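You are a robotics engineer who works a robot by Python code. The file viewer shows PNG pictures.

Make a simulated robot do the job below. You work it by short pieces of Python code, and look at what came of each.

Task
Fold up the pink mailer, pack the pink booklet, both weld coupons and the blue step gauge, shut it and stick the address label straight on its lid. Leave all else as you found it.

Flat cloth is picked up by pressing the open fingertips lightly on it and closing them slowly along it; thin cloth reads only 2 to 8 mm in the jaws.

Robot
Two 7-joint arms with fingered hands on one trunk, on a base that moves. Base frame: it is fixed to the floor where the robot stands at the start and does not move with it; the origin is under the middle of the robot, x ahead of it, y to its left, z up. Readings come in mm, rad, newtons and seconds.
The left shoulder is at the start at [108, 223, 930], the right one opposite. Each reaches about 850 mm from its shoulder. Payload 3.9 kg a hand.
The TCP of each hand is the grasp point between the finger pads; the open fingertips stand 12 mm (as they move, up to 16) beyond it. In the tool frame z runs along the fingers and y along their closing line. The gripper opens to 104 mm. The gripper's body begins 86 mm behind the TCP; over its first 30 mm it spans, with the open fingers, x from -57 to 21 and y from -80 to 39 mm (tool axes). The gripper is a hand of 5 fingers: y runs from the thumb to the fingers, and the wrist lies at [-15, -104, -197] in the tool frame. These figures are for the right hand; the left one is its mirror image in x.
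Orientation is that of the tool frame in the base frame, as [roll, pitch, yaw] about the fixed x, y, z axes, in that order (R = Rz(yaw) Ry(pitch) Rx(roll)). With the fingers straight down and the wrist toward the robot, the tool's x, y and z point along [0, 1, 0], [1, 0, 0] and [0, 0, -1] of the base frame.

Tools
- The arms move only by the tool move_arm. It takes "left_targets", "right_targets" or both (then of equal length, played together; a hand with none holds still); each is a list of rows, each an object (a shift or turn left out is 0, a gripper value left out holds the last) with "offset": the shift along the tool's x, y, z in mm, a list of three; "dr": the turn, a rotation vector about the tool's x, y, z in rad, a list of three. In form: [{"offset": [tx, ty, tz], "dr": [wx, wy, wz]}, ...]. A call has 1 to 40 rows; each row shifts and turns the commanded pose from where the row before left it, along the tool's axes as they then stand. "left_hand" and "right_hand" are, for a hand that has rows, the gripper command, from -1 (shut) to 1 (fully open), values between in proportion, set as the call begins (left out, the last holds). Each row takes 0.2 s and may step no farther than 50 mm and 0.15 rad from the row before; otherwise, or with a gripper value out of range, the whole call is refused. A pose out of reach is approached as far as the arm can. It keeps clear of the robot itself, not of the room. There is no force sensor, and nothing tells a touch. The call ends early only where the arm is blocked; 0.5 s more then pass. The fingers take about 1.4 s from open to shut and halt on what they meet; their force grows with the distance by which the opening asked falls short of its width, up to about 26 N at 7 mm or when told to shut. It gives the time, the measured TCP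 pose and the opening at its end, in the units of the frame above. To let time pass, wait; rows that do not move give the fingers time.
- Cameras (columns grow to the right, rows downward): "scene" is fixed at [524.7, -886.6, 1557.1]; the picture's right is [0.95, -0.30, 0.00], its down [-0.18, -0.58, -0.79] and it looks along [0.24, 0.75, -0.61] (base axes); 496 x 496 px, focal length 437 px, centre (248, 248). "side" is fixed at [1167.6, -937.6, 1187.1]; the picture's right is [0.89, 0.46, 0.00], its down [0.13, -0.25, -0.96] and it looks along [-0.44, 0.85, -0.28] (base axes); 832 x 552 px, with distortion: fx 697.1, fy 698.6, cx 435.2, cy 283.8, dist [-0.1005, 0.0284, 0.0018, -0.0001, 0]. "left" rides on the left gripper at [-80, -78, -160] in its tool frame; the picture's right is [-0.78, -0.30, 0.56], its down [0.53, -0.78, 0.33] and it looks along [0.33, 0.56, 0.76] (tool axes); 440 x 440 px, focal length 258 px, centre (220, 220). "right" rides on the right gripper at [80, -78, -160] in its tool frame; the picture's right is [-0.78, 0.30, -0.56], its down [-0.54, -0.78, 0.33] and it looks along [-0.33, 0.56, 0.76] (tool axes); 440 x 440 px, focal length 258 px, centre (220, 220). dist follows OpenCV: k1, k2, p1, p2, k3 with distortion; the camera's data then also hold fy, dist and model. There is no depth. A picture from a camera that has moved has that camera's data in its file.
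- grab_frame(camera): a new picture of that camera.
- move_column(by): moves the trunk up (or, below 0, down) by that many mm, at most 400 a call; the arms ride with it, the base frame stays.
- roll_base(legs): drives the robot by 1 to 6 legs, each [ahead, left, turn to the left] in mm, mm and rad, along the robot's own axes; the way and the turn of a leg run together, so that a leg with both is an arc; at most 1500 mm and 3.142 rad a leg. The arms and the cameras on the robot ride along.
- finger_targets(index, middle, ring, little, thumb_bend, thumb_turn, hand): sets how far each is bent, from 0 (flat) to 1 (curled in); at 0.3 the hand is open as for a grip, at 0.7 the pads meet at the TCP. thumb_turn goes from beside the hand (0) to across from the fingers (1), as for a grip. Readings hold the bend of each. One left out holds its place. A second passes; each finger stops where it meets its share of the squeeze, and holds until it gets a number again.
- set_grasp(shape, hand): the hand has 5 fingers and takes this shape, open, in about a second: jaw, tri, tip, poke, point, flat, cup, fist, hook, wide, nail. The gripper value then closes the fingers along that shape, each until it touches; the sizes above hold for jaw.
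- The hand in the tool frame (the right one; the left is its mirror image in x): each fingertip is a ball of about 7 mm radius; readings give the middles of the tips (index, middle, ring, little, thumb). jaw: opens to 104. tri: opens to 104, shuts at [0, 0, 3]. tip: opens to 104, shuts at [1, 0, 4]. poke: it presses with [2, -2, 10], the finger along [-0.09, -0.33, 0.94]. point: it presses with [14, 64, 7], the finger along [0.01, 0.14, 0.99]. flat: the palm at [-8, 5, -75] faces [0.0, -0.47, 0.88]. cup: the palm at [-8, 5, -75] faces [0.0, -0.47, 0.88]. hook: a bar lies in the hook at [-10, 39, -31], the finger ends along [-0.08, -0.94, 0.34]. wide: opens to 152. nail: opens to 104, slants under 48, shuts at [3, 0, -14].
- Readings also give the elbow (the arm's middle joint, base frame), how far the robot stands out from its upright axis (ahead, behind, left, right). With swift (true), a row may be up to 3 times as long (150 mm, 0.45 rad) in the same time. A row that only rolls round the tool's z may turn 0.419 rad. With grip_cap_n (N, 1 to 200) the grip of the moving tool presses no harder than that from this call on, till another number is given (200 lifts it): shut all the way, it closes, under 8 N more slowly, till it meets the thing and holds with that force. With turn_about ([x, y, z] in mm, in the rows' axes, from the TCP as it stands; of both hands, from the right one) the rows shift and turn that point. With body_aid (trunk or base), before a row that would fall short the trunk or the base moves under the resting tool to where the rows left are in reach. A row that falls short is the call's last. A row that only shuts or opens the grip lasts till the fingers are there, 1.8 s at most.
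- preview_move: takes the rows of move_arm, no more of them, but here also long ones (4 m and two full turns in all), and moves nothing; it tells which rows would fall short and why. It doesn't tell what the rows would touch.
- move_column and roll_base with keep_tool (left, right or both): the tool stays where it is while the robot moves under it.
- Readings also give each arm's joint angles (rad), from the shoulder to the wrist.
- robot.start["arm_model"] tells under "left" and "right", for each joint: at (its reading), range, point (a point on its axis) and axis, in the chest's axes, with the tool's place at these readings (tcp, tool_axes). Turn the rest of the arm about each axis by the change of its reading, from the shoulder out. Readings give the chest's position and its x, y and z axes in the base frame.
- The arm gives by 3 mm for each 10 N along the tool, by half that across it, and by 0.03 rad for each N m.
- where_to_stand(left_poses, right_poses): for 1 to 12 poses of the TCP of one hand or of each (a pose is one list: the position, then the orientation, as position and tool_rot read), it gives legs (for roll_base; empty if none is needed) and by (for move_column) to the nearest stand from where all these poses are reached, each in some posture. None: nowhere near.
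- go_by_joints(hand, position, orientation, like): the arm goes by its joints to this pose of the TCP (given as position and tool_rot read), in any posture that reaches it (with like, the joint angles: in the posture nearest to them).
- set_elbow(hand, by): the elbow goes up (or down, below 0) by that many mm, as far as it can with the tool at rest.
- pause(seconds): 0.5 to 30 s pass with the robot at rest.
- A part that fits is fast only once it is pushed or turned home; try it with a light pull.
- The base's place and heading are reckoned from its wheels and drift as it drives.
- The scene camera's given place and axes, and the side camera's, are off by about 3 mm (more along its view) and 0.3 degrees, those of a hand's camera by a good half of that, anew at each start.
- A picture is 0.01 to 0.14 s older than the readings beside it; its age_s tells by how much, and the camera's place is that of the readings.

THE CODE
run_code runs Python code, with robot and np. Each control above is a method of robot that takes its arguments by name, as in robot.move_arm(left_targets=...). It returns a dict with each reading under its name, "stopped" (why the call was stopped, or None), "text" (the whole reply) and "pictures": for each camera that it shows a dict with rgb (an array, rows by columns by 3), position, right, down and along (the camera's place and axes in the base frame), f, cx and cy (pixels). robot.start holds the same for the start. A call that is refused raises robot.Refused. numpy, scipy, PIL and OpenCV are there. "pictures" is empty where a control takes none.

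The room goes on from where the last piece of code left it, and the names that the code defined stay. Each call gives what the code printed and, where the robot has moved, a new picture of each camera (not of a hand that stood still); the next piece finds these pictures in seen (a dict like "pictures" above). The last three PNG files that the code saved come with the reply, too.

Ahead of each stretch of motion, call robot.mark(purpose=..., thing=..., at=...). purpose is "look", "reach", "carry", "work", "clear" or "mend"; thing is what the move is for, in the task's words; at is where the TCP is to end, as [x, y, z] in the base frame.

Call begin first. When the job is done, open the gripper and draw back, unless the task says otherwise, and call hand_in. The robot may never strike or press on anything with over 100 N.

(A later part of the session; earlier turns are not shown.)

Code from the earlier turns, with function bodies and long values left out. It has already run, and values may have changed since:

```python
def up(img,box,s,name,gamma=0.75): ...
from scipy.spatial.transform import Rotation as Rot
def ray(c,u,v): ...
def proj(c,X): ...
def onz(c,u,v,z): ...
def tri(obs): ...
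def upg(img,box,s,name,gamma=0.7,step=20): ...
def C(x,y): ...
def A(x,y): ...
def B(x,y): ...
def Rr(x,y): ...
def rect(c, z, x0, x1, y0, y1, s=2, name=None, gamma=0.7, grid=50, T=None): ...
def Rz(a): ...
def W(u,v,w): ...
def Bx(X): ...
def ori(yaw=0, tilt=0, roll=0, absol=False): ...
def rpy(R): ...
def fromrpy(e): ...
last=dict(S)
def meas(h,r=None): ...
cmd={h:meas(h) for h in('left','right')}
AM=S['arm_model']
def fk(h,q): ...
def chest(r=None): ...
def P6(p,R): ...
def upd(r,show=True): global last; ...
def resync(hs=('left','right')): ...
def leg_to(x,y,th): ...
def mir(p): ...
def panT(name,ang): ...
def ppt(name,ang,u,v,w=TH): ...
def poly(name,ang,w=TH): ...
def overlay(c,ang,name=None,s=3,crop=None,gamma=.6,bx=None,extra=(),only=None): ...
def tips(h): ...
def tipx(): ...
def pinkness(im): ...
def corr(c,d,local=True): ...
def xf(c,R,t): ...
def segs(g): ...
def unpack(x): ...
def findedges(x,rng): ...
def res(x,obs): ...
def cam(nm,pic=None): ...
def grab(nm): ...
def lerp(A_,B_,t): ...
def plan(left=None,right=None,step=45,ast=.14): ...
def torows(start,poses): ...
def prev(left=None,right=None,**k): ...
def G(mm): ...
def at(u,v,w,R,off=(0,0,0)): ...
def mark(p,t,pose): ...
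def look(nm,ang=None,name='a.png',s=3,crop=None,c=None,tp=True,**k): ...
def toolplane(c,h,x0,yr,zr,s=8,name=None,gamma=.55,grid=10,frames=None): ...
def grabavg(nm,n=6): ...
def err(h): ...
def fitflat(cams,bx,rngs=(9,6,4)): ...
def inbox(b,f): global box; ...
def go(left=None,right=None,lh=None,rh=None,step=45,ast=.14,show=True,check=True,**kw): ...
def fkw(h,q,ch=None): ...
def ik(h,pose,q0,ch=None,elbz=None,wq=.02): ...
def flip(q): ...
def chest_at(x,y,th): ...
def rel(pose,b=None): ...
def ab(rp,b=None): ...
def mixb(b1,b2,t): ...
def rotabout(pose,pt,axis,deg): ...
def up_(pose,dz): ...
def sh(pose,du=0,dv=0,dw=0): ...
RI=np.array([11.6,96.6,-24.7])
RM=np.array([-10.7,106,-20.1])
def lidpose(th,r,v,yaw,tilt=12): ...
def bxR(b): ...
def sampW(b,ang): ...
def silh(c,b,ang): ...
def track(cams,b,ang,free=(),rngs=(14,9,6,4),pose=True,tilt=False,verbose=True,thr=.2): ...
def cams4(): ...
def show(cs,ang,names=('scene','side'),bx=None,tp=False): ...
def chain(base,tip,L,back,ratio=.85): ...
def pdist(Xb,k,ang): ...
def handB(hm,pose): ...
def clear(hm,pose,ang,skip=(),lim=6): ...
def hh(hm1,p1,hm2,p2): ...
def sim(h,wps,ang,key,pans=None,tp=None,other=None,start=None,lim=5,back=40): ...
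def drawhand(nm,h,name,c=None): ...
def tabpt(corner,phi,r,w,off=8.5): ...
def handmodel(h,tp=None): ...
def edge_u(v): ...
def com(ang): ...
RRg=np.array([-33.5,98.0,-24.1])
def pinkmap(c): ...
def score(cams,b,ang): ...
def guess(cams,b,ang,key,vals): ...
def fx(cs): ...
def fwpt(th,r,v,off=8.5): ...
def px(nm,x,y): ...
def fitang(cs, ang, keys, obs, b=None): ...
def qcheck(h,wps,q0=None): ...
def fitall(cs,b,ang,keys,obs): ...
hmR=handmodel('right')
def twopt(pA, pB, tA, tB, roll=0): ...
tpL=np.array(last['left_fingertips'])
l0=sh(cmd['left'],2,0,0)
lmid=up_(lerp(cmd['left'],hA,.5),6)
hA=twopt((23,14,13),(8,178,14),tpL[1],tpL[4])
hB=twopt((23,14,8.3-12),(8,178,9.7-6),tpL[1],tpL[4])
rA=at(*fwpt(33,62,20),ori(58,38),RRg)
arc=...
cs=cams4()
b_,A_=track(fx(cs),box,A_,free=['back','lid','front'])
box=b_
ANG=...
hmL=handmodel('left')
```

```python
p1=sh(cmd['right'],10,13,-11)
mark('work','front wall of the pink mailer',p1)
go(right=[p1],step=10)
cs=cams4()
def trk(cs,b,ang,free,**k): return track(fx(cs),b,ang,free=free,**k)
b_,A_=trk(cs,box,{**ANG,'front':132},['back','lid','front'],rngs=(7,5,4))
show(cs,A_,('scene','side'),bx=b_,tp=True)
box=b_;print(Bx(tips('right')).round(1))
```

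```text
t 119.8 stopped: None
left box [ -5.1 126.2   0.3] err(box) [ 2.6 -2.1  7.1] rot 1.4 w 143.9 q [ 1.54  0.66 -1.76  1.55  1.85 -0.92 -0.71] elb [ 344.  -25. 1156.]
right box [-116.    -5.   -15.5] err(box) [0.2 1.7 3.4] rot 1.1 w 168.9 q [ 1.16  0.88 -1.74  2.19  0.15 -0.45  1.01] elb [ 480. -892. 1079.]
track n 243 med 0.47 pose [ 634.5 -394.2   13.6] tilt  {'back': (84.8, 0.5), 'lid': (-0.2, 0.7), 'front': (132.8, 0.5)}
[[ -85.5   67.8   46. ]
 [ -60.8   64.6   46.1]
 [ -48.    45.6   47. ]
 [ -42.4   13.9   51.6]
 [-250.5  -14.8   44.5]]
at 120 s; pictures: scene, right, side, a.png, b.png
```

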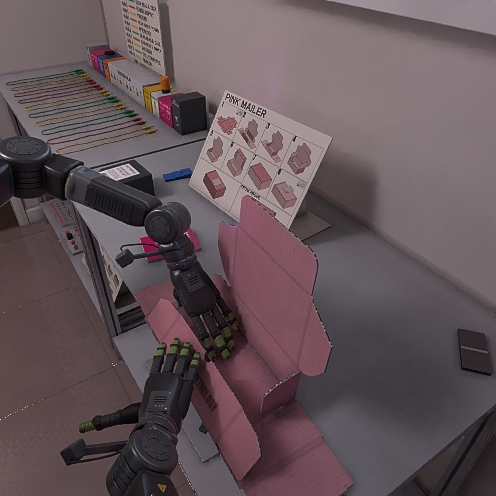

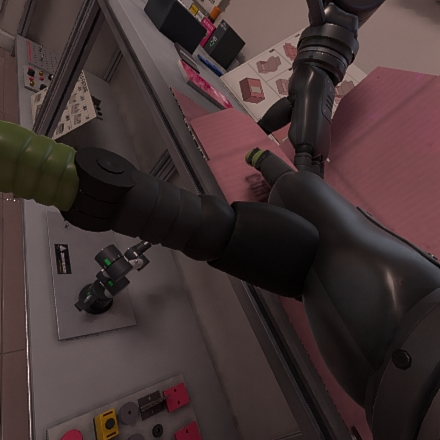

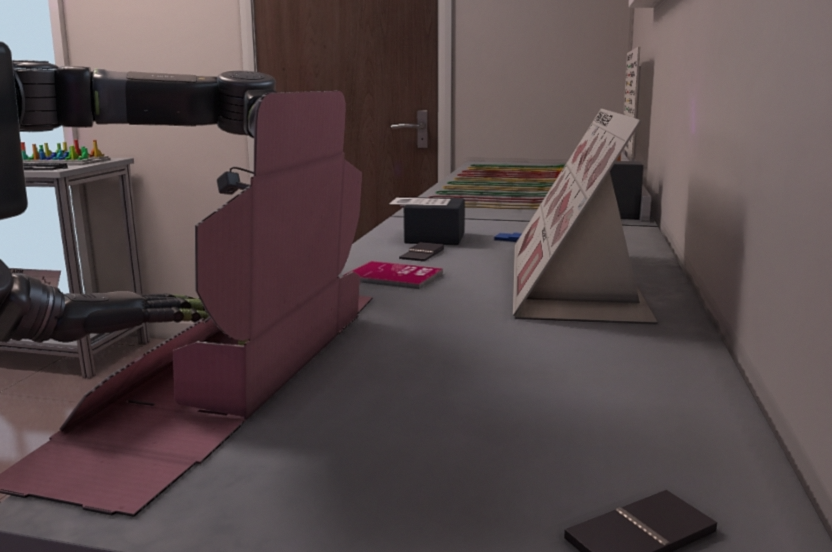

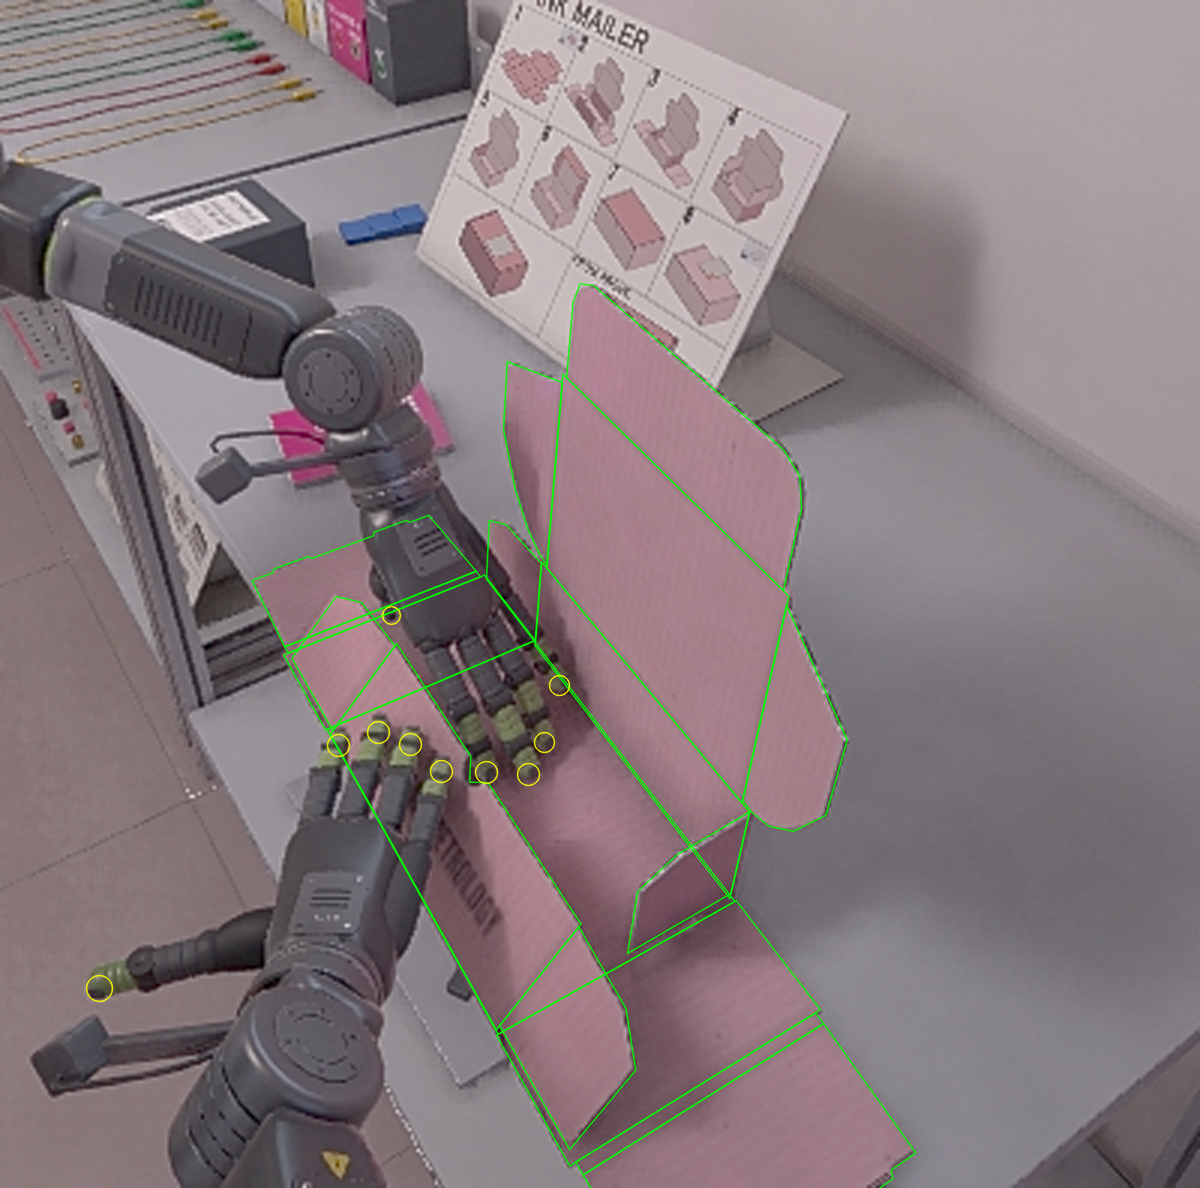

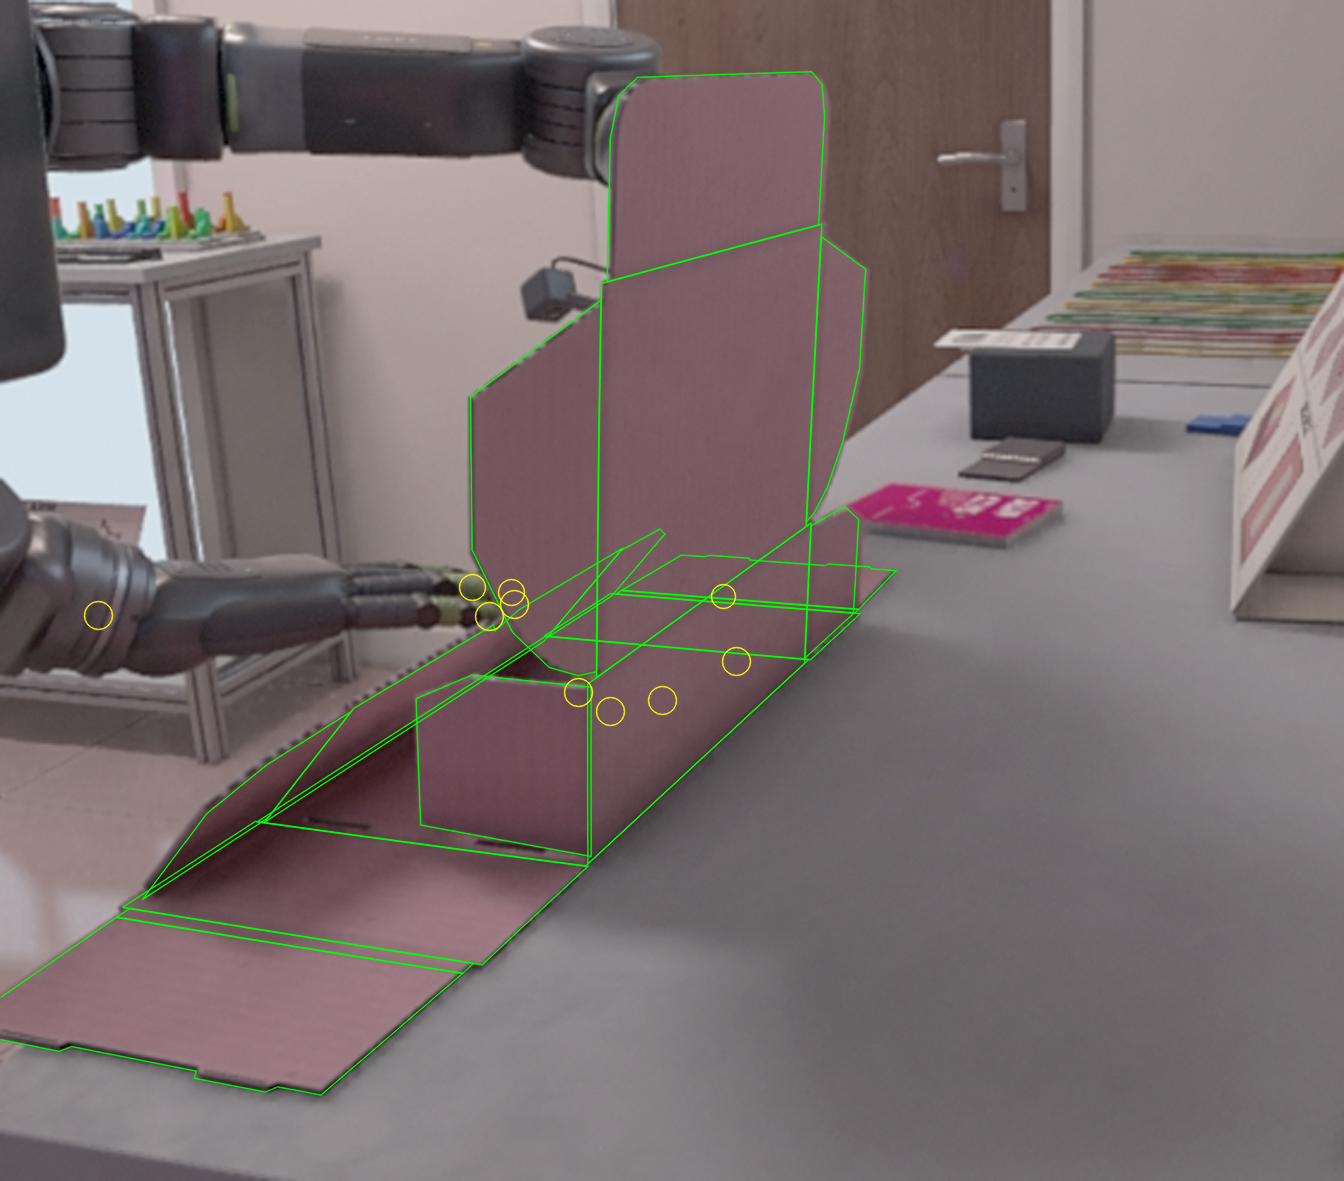

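```python
ANG={**A_,'front':90}
Rf=ori(50,20)
a1=at(*fwpt(105,60,10),ori(61,26),RRg)
a2=at(-112,-40,50,ori(58,26),RRg)
a3=at(-108,-120,30,ori(54,23),RRg)
a4=at(*tabpt('fR',0,50,17,off=18),ori(45,16),RRg)
tab=[at(*tabpt('fR',ph,r,17),ori(y,14),o) for ph,r,y,o in((5,55,45,RRg),(25,58,50,RRg),(45,58,58,RM),(65,56,68,RM),(85,54,78,RM),(105,48,86,RI),(120,48,90,RI),(131,48,90,RI))]
sim('right',[a2,a3,a4],ANG,None,start=a1)
sim('right',tab,ANG,'ftR',start=a4,other=(hmL,meas('left')))
qcheck('right',[a1,a2,a3,a4]+tab)
mark('reach','front-right corner tab',a4)
go(right=[a1,a2,a3,a4],step=[20,40,45,35])
cs=cams4()
b_,A_=trk(cs,box,ANG,['back','lid','front'],rngs=(9,6,4))
show(cs,A_,('scene','side'),bx=b_,tp=True)
box=b_;ANG=A_;print(Bx(tips('right')).round(1))
```

```text
0 None None None {'front': (-8.0, 'ring3')} 
1 None None None {} 
2 None None None {} 
0 ftR 4.0 (np.float64(0.4), 'ftR', 'ring3') {} (182, 'middle3', 'middle3')
1 ftR 24.0 (np.float64(0.2), 'ftR', 'ring3') {'outR': (4.9, 'middle3')} (174, 'middle3', 'middle3')
2 ftR 45.0 (np.float64(0.2), 'ftR', 'middle3') {} (174, 'middle3', 'middle3')
3 ftR 65.0 (np.float64(0.3), 'ftR', 'middle3') {} (155, 'middle3', 'middle3')
4 ftR 85.0 (np.float64(0.5), 'ftR', 'middle3') {} (136, 'middle3', 'middle3')
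5 ftR 106.5 (np.float64(0.1), 'ftR', 'middle3') {'btR': (-7.5, 'ring3'), 'base': (4.7, 'middle3')} (106, 'middle3', 'middle3')
6 ftR 119.5 (np.float64(0.0), 'ftR', 'index3') {'base': (4.7, 'middle3'), 'btR': (-8.6, 'ring2')} (93, 'middle3', 'middle3')
7 ftR 130.5 (np.float64(0.1), 'ftR', 'index3') {'base': (4.7, 'middle3'), 'btR': (-9.8, 'ring2')} (86, 'middle3', 'middle3')
right ['j4 0.26 e0', 'j4 0.15 e0', 'j4 0.21 e0', 'j4 0.16 e0', 'j4 0.19 e0', 'j4 0.31 e0', 'j4 0.53 e0', 'j5 0.58 e0', 'j5 0.50 e0', 'j5 0.46 e0', 'j5 0.46 e0', 'j5 0.48 e0']
t 122.4 stopped: None
left box [ -3.6 126.2   0.5] err(box) [ 4.2 -2.4  7.3] rot 1.8 w 142.7 q [ 1.54  0.66 -1.76  1.56  1.86 -0.92 -0.71] elb [ 345.  -25. 1160.]
right box [-178.  -204.9  -31.8] err(box) [3.1 0.3 1.4] rot 0.2 w 168.9 q [ 1.1   1.53 -1.8   2.35  0.26 -0.23  0.82] elb [  332. -1015.  1159.]
track n 294 med 0.42 pose [ 633.9 -394.3   13.6] tilt  {'back': (84.3, 0.4), 'lid': (0.4, 0.6), 'front': (88.9, 0.5)}
[[-124.6 -135.8   17.3]
 [-101.4 -144.6   15.5]
 [ -92.1 -165.5   17.6]
 [ -93.5 -199.    23.7]
 [-302.8 -177.7   41.1]]
at 122 s; pictures: scene, right, side, a.png, b.png
```

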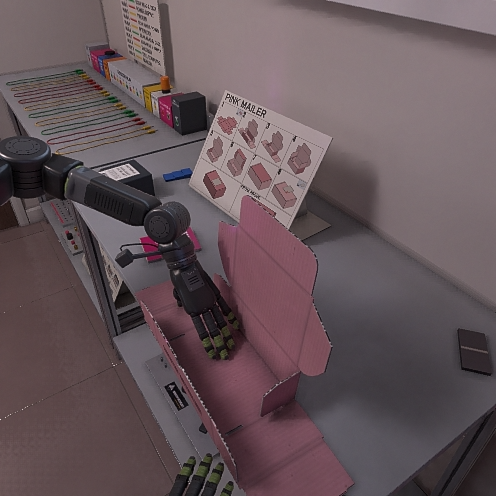

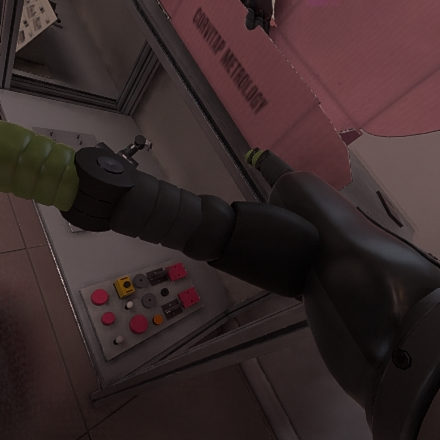

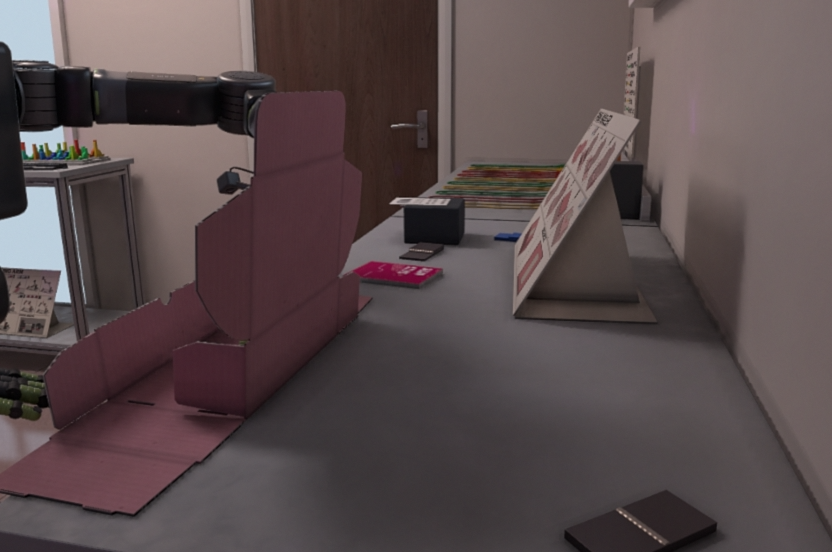

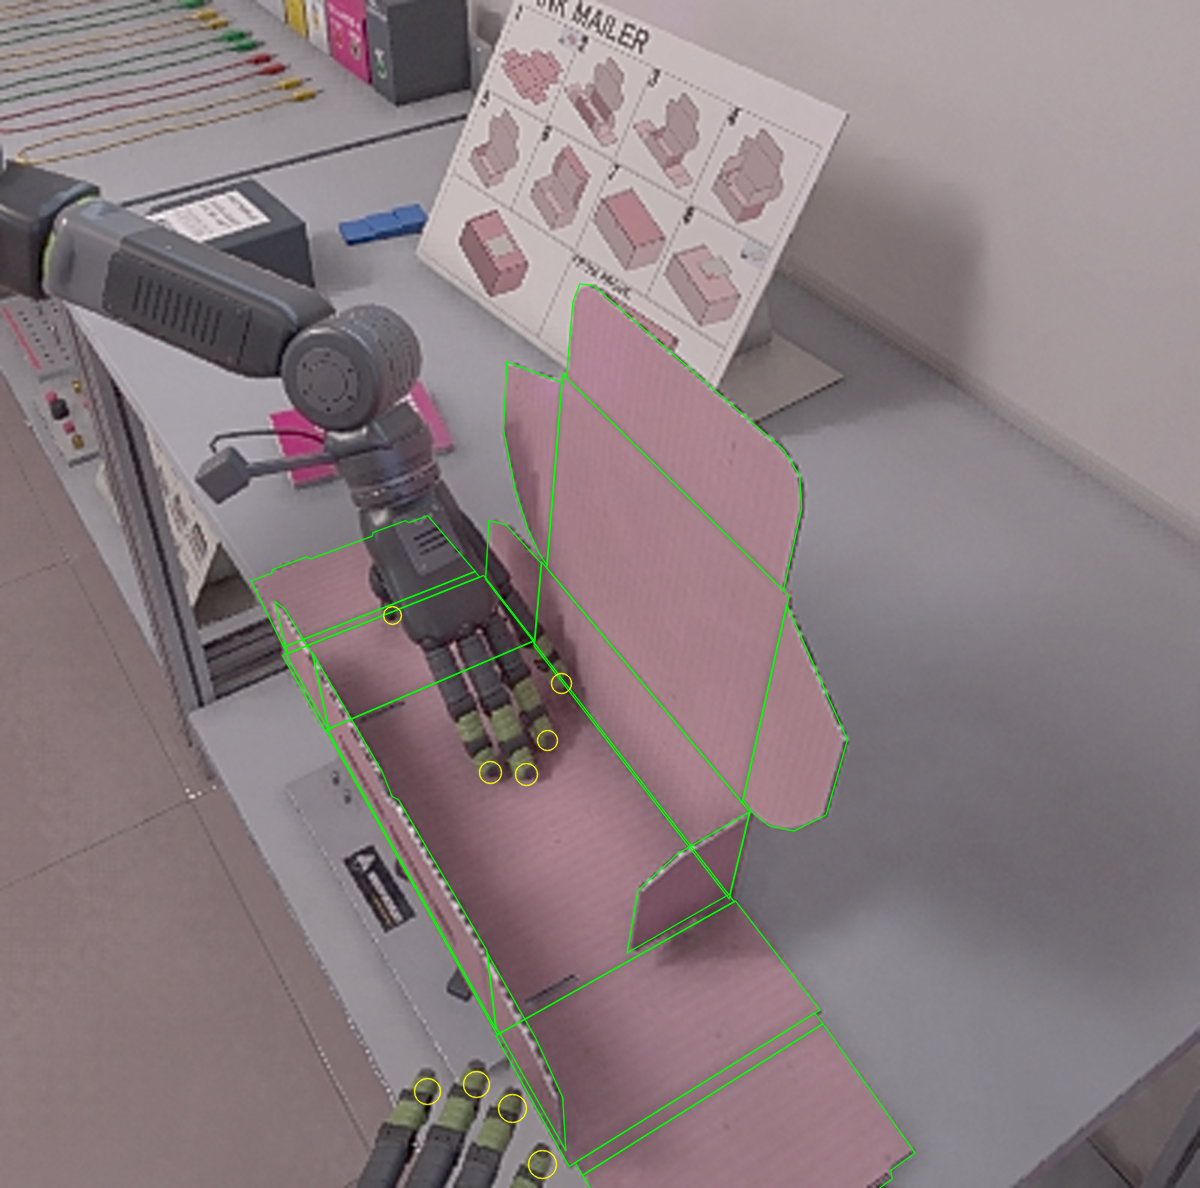

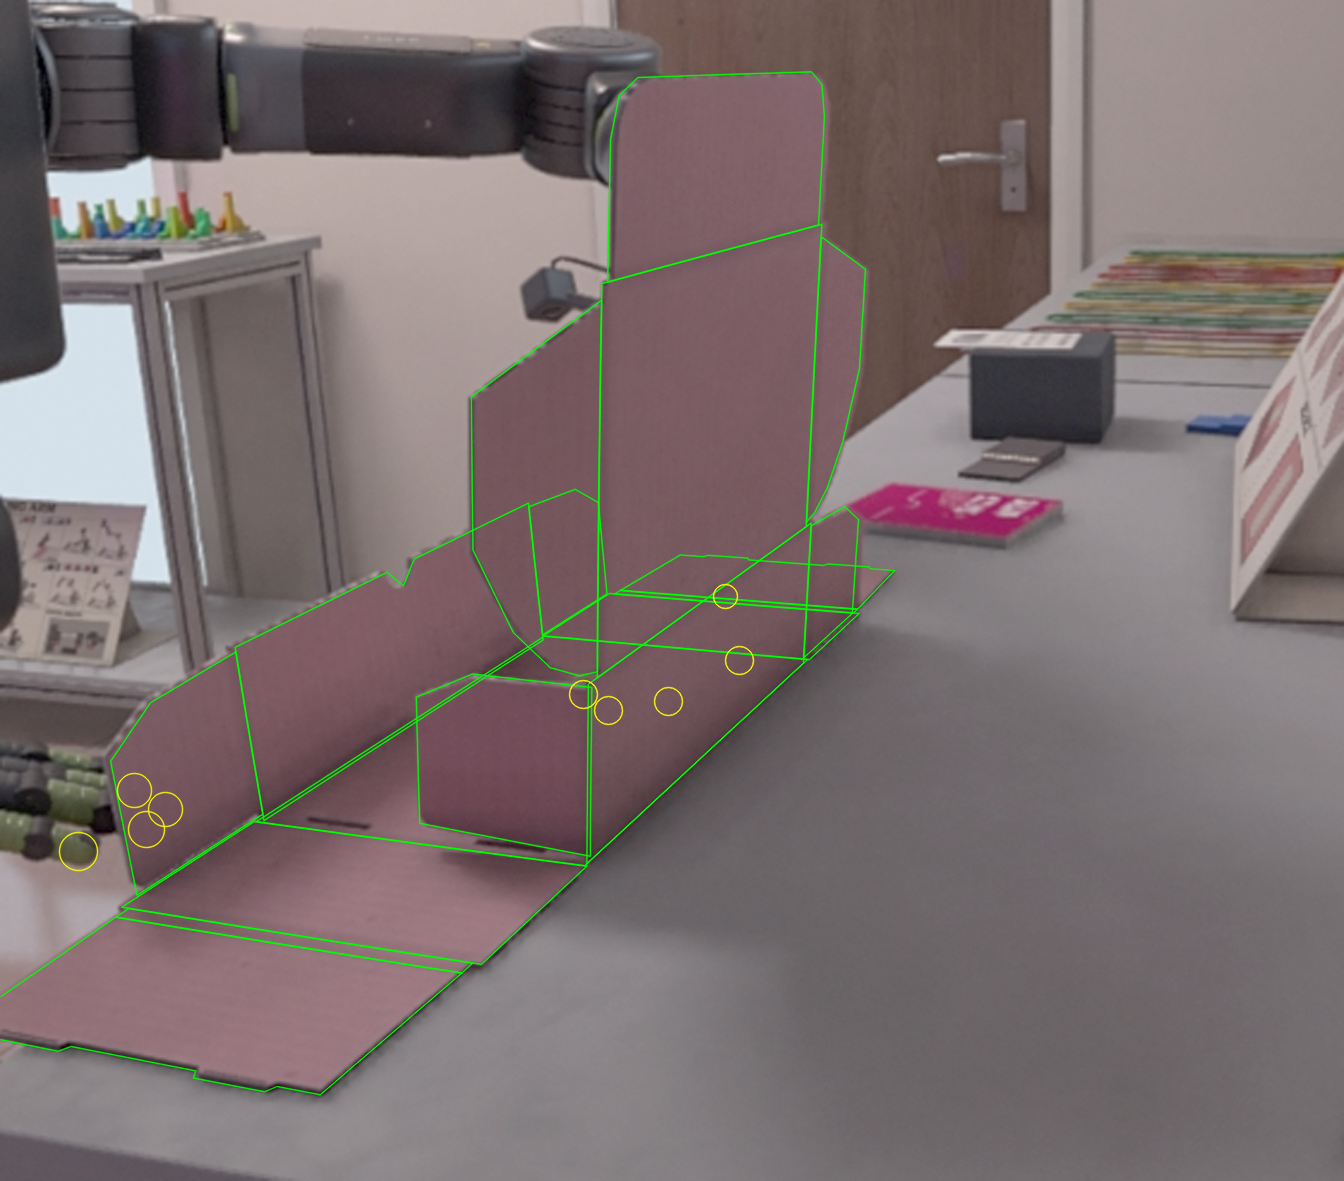

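```python
tab=[at(*tabpt('fR',ph,r,16.5),ori(y,14),o) for ph,r,y,o in((5,58,45,RRg),(25,60,50,RRg),(45,58,58,RM),(65,56,68,RM),(85,54,78,RM),(105,48,86,RI),(120,48,90,RI),(133,48,90,RI))]
mark('work','front-right corner tab',tab[-1])
go(right=tab,step=24)
cs=cams4()
b_,A_=trk(cs,box,{**ANG,'ftR':131},['back','lid','front'],rngs=(9,6,4))
show(cs,A_,('scene','side','left'),bx=b_,tp=True)
box=b_;ANG=A_;print(Bx(tips('right')).round(1))
```

```text
t 125.7 stopped: None
left box [ -2.6 126.1   0.3] err(box) [ 4.5 -2.5  7.1] rot 1.9 w 142.8 q [ 1.56  0.66 -1.78  1.56  1.87 -0.9  -0.71] elb [ 342.  -25. 1165.]
right box [ -22.  -178.   -29.3] err(box) [3.  0.2 1.5] rot 0.3 w 168.8 q [ 1.37  0.93 -1.73  1.44  2.45 -0.93 -1.54] elb [ 488. -902. 1126.]
track n 276 med 0.4 pose [ 634.2 -394.8   13.7] tilt  {'back': (84.2, 0.4), 'lid': (0.6, 0.6), 'front': (87.9, 0.6)}
[[ -33.7  -89.9   17.3]
 [ -11.   -79.7   15.2]
 [  10.1  -87.9   17.5]
 [  33.1 -112.2   24.2]
 [-129.4 -245.1   46. ]]
at 126 s; pictures: scene, right, side, a.png, b.png, c.png
```

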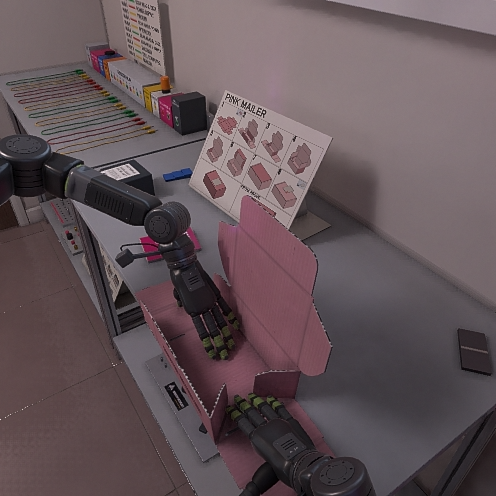

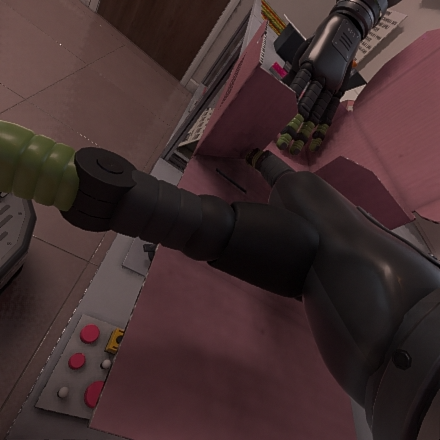

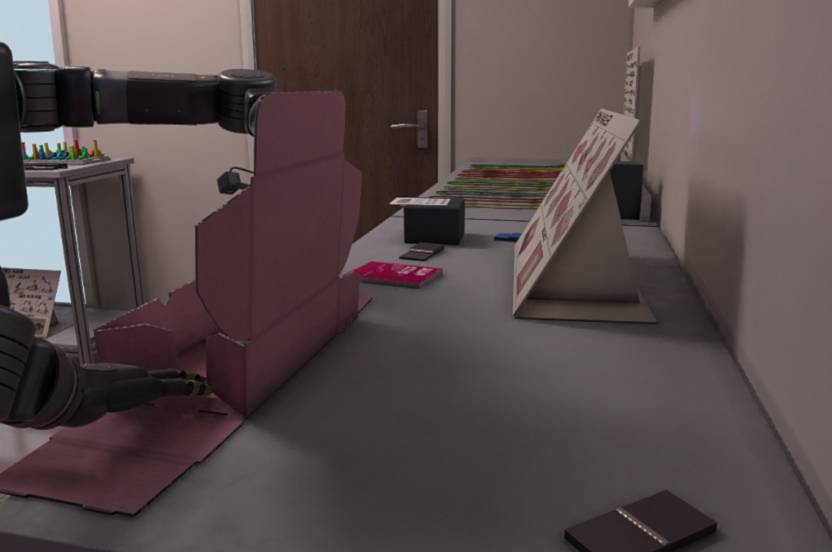

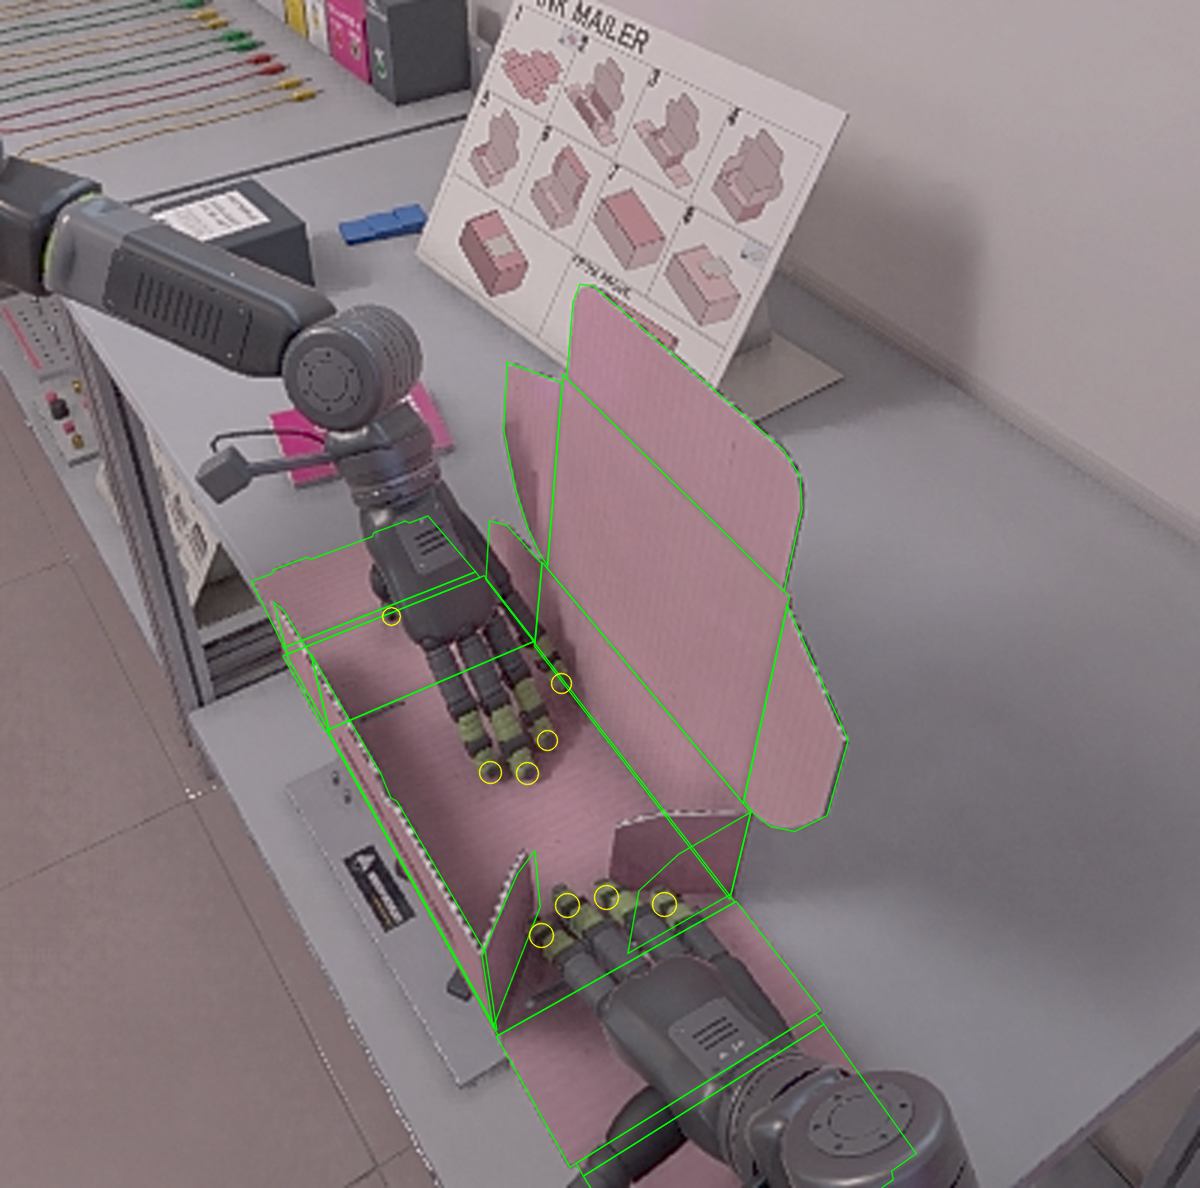

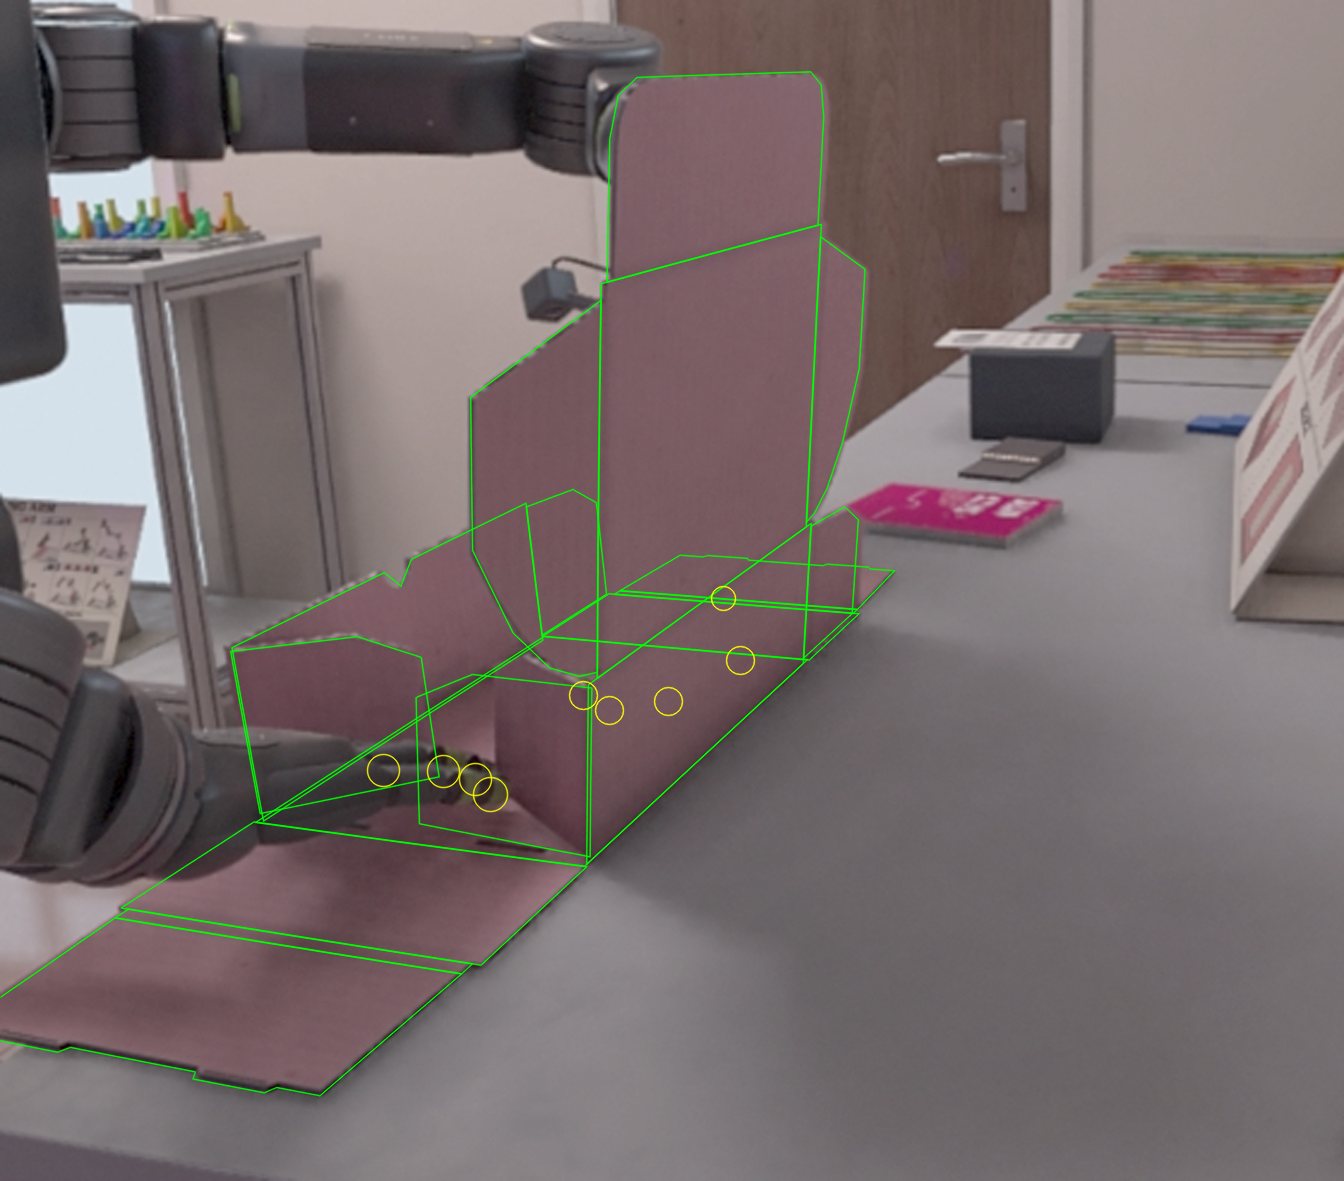

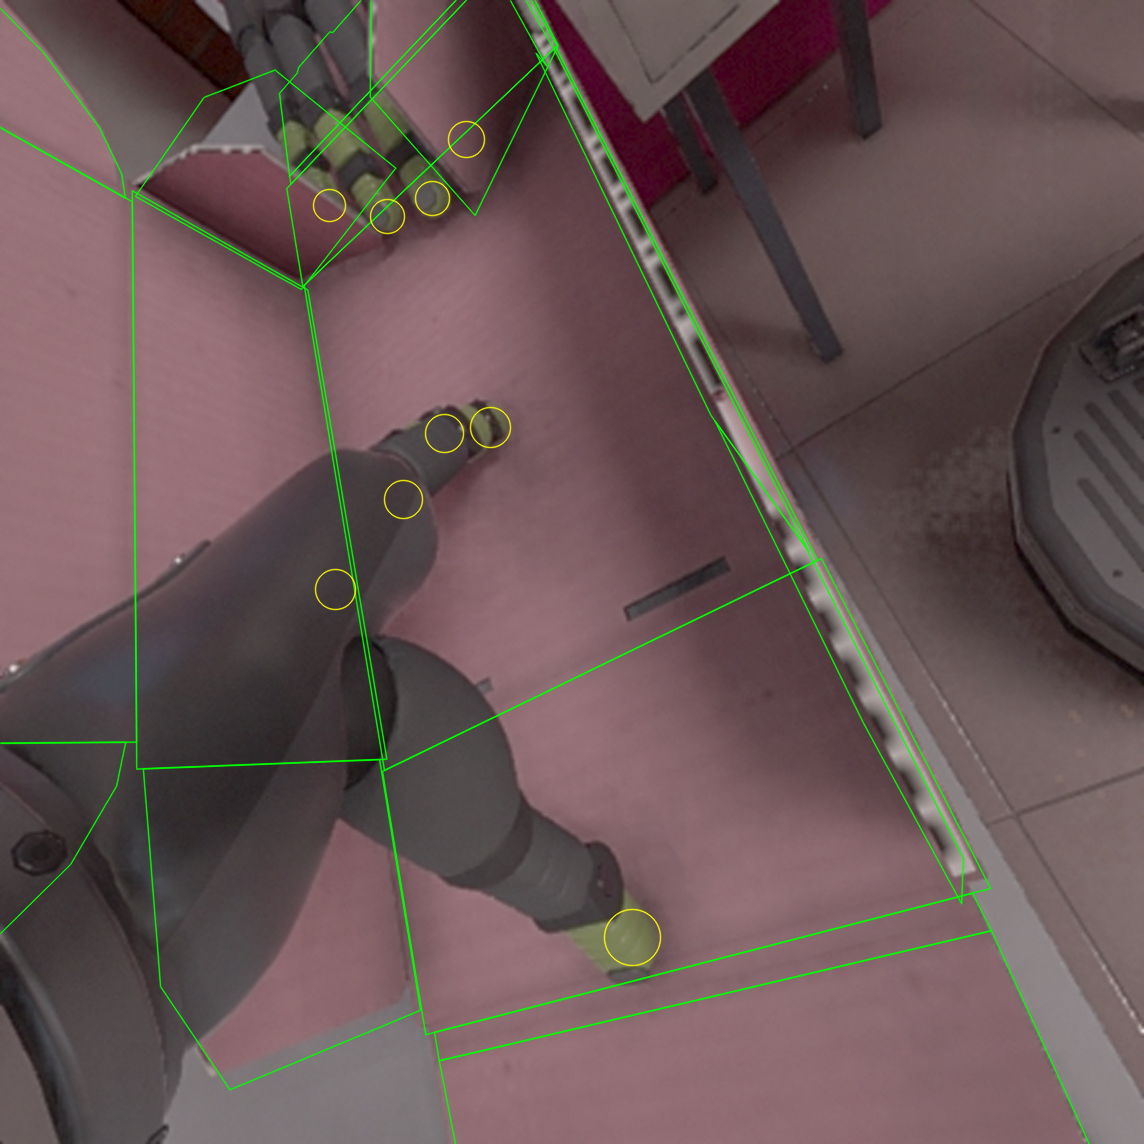

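```python
ANG={**ANG,'ftR':88,'btR':88}
CL=np.array([[6,63,2],[-11,64,3],[-28,64,-1],[-44,59,-20],[0,-8,3.]])
def flpt(side,th,r,u,off=8.5):
    t=np.radians(th); sv={'L':1,'R':-1}[side]; return (u,sv*(120.5+r*np.cos(t)+off*np.sin(t)),1+r*np.sin(t)-off*np.cos(t))
b1=at(-22,-140,22,ori(88,15),RM)
b2=at(-75,-215,75,ori(62,30),RM)
c1=at(-100,-240,25,ori(42,50),CL[1])
c2=at(-92,-240,-24,ori(32,60),CL[1])
c3=at(-61,-238,-24,ori(30,60),CL[1])
sim('right',[b1,b2],ANG,None)
sim('right',[c1,c2,c3],ANG,None,tp=CL,start=b2,lim=12)
lift=[at(*flpt('R',th,r,u),ori(y,t),CL[1]) for th,r,u,y,t in((0,118,-61,30,60),(15,118,-58,34,60),(30,118,-50,45,58),(45,118,-35,60,55),(60,118,-15,76,53),(75,118,-4,88,52))]
sim('right',lift,ANG,'outR',pans=['outR','rimR','inR'],tp=CL,start=c3,lim=12)
roll=[at(-15,-130.5,w,ori(90,t),CL[4]) for w,t in((56,54),(50,32),(30,10))]
for p in roll: print(Bx(CL@p[1].T+p[0]).round(0)[[1,4]], clear(handmodel('right',CL),p,{**ANG,'outR':90,'rimR':90,'inR':90},lim=15), hh(handmodel('right',CL),p,hmL,meas('left')))
qcheck('right',[b1,b2,c1,c2,c3]+lift+roll)
r=prev(right=[b1,b2,c1,c2,c3]+lift+roll)
```

```text
0 None None None {'ftR': (-7.0, 'index2'), 'btR': (-7.3, 'ring2')} 
1 None None None {} 
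0 None None None {} 
1 None None None {'inR': (6.9, 'ring3')} 
2 None None None {'inR': (1.0, 'ring2'), 'table': (2.4, 'ring3')} 
0 outR 7.5 (np.float64(0.9), 'inR', 'middle2') {'table': (2.4, 'ring3')} 
1 outR 21.0 (np.float64(0.2), 'inR', 'middle2') {'table': (2.0, 'ring3')} 
2 outR 34.5 (np.float64(1.0), 'inR', 'index2') {} 
3 outR 47.5 (np.float64(0.2), 'inR', 'index3') {} 
4 outR 61.0 (np.float64(0.0), 'inR', 'index3') {} 
5 outR 75.0 (np.float64(0.3), 'inR', 'middle3') {} 
[[  -4.  -88.  114.]
 [ -15. -131.   56.]] {'ftR': (1.2, 'thumb3'), 'outR': (0.0, 'thumb3'), 'rimR': (14.6, 'thumb3'), 'inR': (7.0, 'thumb3')} (133, 'middle3', 'middle3')
[[  -4.  -69.   88.]
 [ -15. -131.   50.]] {'ftR': (1.2, 'thumb3'), 'outR': (0.0, 'thumb3'), 'inR': (7.0, 'thumb3')} (102, 'middle3', 'middle3')
[[  -4.  -60.   43.]
 [ -15. -131.   30.]] {'ftR': (1.3, 'thumb3'), 'btR': (13.2, 'thumb3'), 'outR': (0.0, 'thumb3'), 'rimR': (14.1, 'little1'), 'inR': (7.0, 'thumb3')} (69, 'ring3', 'middle3')
right ['j5 0.35 e0', 'j5 0.00 e0', 'j5 0.00 e0', 'j5 0.00 e0', 'j5 0.03 e0', 'j5 0.04 e0', 'j5 0.16 e0', 'j5 0.41 e0', 'j5 0.59 e0', 'j6 0.56 e0', 'j6 0.32 e0', 'j6 0.42 e0', 'j6 0.34 e0', 'j6 0.18 e0']
32 rows: every row is in reach
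right fingertips at the last pose, as now bent (base frame): [[617.0, -430.0, 956.0], [636.0, -414.0, 953.0], [659.0, -419.0, 956.0], [686.0, -435.0, 964.0], [561.0, -601.0, 996.0]]
at 126 s; pictures: scene, side
```

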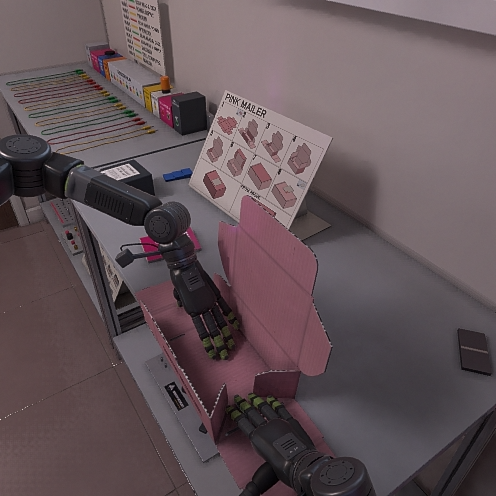

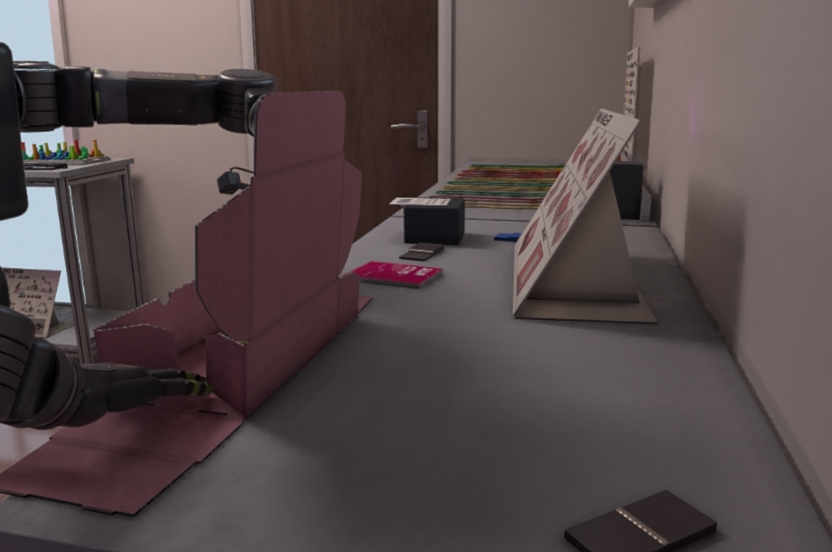

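```python
def qpath(h,wps,q0=None,start=None,elb=None,ch=None,pr=True):
    q=np.array(last[h+'_joint angles'] if q0 is None else q0,float); cur=start or cmd[h]; lo,hi=np.array(AM[h]['range']).T; out=[]
    for i,w in enumerate(wps):
        k=max(1,int(np.linalg.norm(w[0]-cur[0])/25),int(Rot.from_matrix(cur[1].T@w[1]).magnitude()/.1)); em=0
        for j in range(1,k+1):
            q,e,el=ik(h,lerp(cur,w,j/k),q,ch=ch,elbz=None if elb is None else elb[i]); em=max(em,e)
        m=np.minimum(q-lo,hi-q); out.append((m.min(),em))
        if pr: print(i,q.round(2),'elb',el.round(0),'j%d %.2f e%.0f'%(m.argmin()+1,m.min(),em))
        cur=w
    return q,out
_=qpath('right',[b1,b2,c1,c2,c3]+lift+roll)
print()
_=qpath('right',[b1,b2,c1,c2,c3]+lift+roll,elb=[1130,1130,1080,1040,1040,1040,1040,1050,1060,1080,1100,1100,1130,1170])
```

```text
0 [ 1.37  1.05 -1.74  1.43  2.51 -1.   -1.63] elb [ 464. -930. 1132.] j5 0.35 e0
1 [-0.17  1.51 -0.33  1.87  2.86 -0.65 -1.85] elb [  320. -1019.  1147.] j5 0.00 e0
2 [-0.63  0.93  0.13  1.95  2.86 -0.55 -2.12] elb [ 192. -986. 1013.] j5 0.00 e0
3 [-0.49  0.59  0.04  1.74  2.86 -0.68 -2.36] elb [ 157. -910.  932.] j5 0.00 e0
4 [-0.4   0.56  0.01  1.71  2.83 -0.62 -2.34] elb [ 175. -897.  918.] j5 0.03 e0
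5 [-0.42  0.58  0.03  1.77  2.82 -0.58 -2.31] elb [ 172. -903.  923.] j5 0.04 e0
6 [-0.41  0.62  0.09  1.83  2.7  -0.59 -2.11] elb [ 181. -914.  930.] j5 0.16 e0
7 [-0.3   0.68  0.14  1.8   2.46 -0.76 -1.77] elb [ 216. -922.  932.] j5 0.41 e0
8 [-0.04  0.7   0.11  1.67  2.27 -1.07 -1.51] elb [ 282. -911.  928.] j5 0.59 e0
9 [ 0.32  0.62  0.03  1.42  2.14 -1.44 -1.4 ] elb [ 367. -868.  928.] j6 0.57 e0
10 [ 0.57  0.52 -0.04  1.21  2.05 -1.68 -1.38] elb [ 425. -824.  943.] j6 0.32 e0
11 [ 0.56  0.42 -0.11  1.29  2.01 -1.58 -1.35] elb [ 423. -792.  928.] j6 0.42 e0
12 [ 0.62  0.4  -0.12  1.46  1.64 -1.66 -1.14] elb [ 438. -782.  937.] j6 0.35 e0
13 [ 0.69  0.31 -0.18  1.55  1.26 -1.82 -1.02] elb [ 452. -751.  942.] j6 0.18 e0

0 [ 1.35  1.05 -1.71  1.43  2.5  -1.01 -1.63] elb [ 463. -931. 1130.] j5 0.36 e0
1 [-0.3   1.46 -0.16  1.87  2.77 -0.67 -1.78] elb [  313. -1020.  1135.] j5 0.09 e0
2 [-0.63  0.93  0.13  1.95  2.86 -0.55 -2.12] elb [ 192. -987. 1013.] j5 0.00 e0
3 [-0.49  0.59  0.04  1.74  2.86 -0.68 -2.36] elb [ 157. -910.  932.] j5 0.00 e0
4 [-0.4   0.57 -0.    1.71  2.86 -0.62 -2.36] elb [ 177. -901.  920.] j5 0.00 e0
5 [-0.42  0.6   0.02  1.77  2.86 -0.58 -2.34] elb [ 175. -908.  926.] j5 0.00 e0
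6 [-0.42  0.69  0.03  1.83  2.86 -0.57 -2.24] elb [ 190. -930.  942.] j5 0.00 e0
7 [-0.32  0.89 -0.04  1.8   2.86 -0.65 -2.08] elb [ 239. -964.  977.] j5 0.00 e0
8 [ 0.02  1.07 -0.31  1.67  2.86 -0.84 -1.92] elb [ 314. -978. 1016.] j5 0.00 e0
9 [ 0.6   1.07 -0.82  1.42  2.86 -1.12 -1.83] elb [ 396. -954. 1042.] j5 0.00 e0
10 [ 0.93  0.95 -1.11  1.21  2.86 -1.33 -1.8 ] elb [ 452. -914. 1057.] j5 0.00 e0
11 [ 0.94  0.85 -1.14  1.29  2.86 -1.2  -1.8 ] elb [ 466. -889. 1044.] j5 0.00 e0
12 [ 1.38  0.92 -1.65  1.46  2.77 -0.97 -1.65] elb [ 491. -898. 1129.] j5 0.10 e0
13 [ 1.59  0.84 -1.83  1.55  2.37 -0.87 -1.25] elb [ 511. -874. 1170.] j5 0.49 e0
at 126 s; pictures: none, as the robot has not moved
```

```python
b1=at(-22,-140,22,ori(88,15),RM)
b2=at(-85,-215,85,ori(66,30),RM)
mark('reach','right side flap of the pink mailer',c3)
go(right=[b1,b2],step=[30,45])
r=robot.finger_targets(index=.27,middle=.27,ring=.27,little=.27,thumb_bend=.7,thumb_turn=1,hand='right'); upd(r)
print(last['right_fingertips'],last['right_bend'])
cs=cams4()
ANG=guess(fx(cs),box,ANG,'ftR',np.arange(76,110,2))
b_,A_=trk(cs,box,ANG,['back','lid','front'],rngs=(7,5,4))
show(cs,A_,('scene','side'),bx=b_,tp=True); print(A_)
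```

```text
t 129.3 stopped: None
left box [ -3.5 126.7   0.4] err(box) [ 3.7 -2.4  7.2] rot 1.9 w 142.7 q [ 1.56  0.66 -1.78  1.56  1.87 -0.9  -0.71] elb [ 341.  -26. 1163.]
right box [-125.  -283.8   16.4] err(box) [3.  1.5 1.8] rot 0.4 w 168.7 q [-0.2   0.95  0.23  1.84  2.05 -1.16 -1.25] elb [ 272. -972.  992.]
t 130.7 stopped: None
left box [ -3.5 126.6   0.4] err(box) [ 3.7 -2.5  7.2] rot 1.9 w 142.7 q [ 1.56  0.66 -1.78  1.56  1.87 -0.9  -0.72] elb [ 341.  -26. 1163.]
right box [-124.2 -284.1   15.3] err(box) [3.8 1.2 0.7] rot 0.5 w 85.1 q [-0.2   0.95  0.23  1.84  2.05 -1.16 -1.25] elb [ 272. -971.  992.]
[[6.5, 70.7, -2.8], [-10.2, 86.9, -3.5], [-27.0, 63.0, -1.1], [-48.4, 58.0, -19.8], [71.4, -4.2, -21.3]] [0.22, 0.12, 0.27, 0.28, 0.76, 0.31]
track n 284 med 0.42 pose [ 633.7 -394.6   13.6] tilt  {'back': (80.8, 0.4), 'lid': (1.0, 0.6), 'front': (85.6, 0.7)}
{'back': np.float64(80.76553763678459), 'wingR': np.float64(9.897383993318817), 'lid': np.float64(1.0291797733501067), 'front': np.float64(85.63528101191014), 'btR': 88, 'outR': 0, 'tuck': 0, 'ftR': 76.0}
at 131 s; pictures: scene, right, side, a.png, b.png
```

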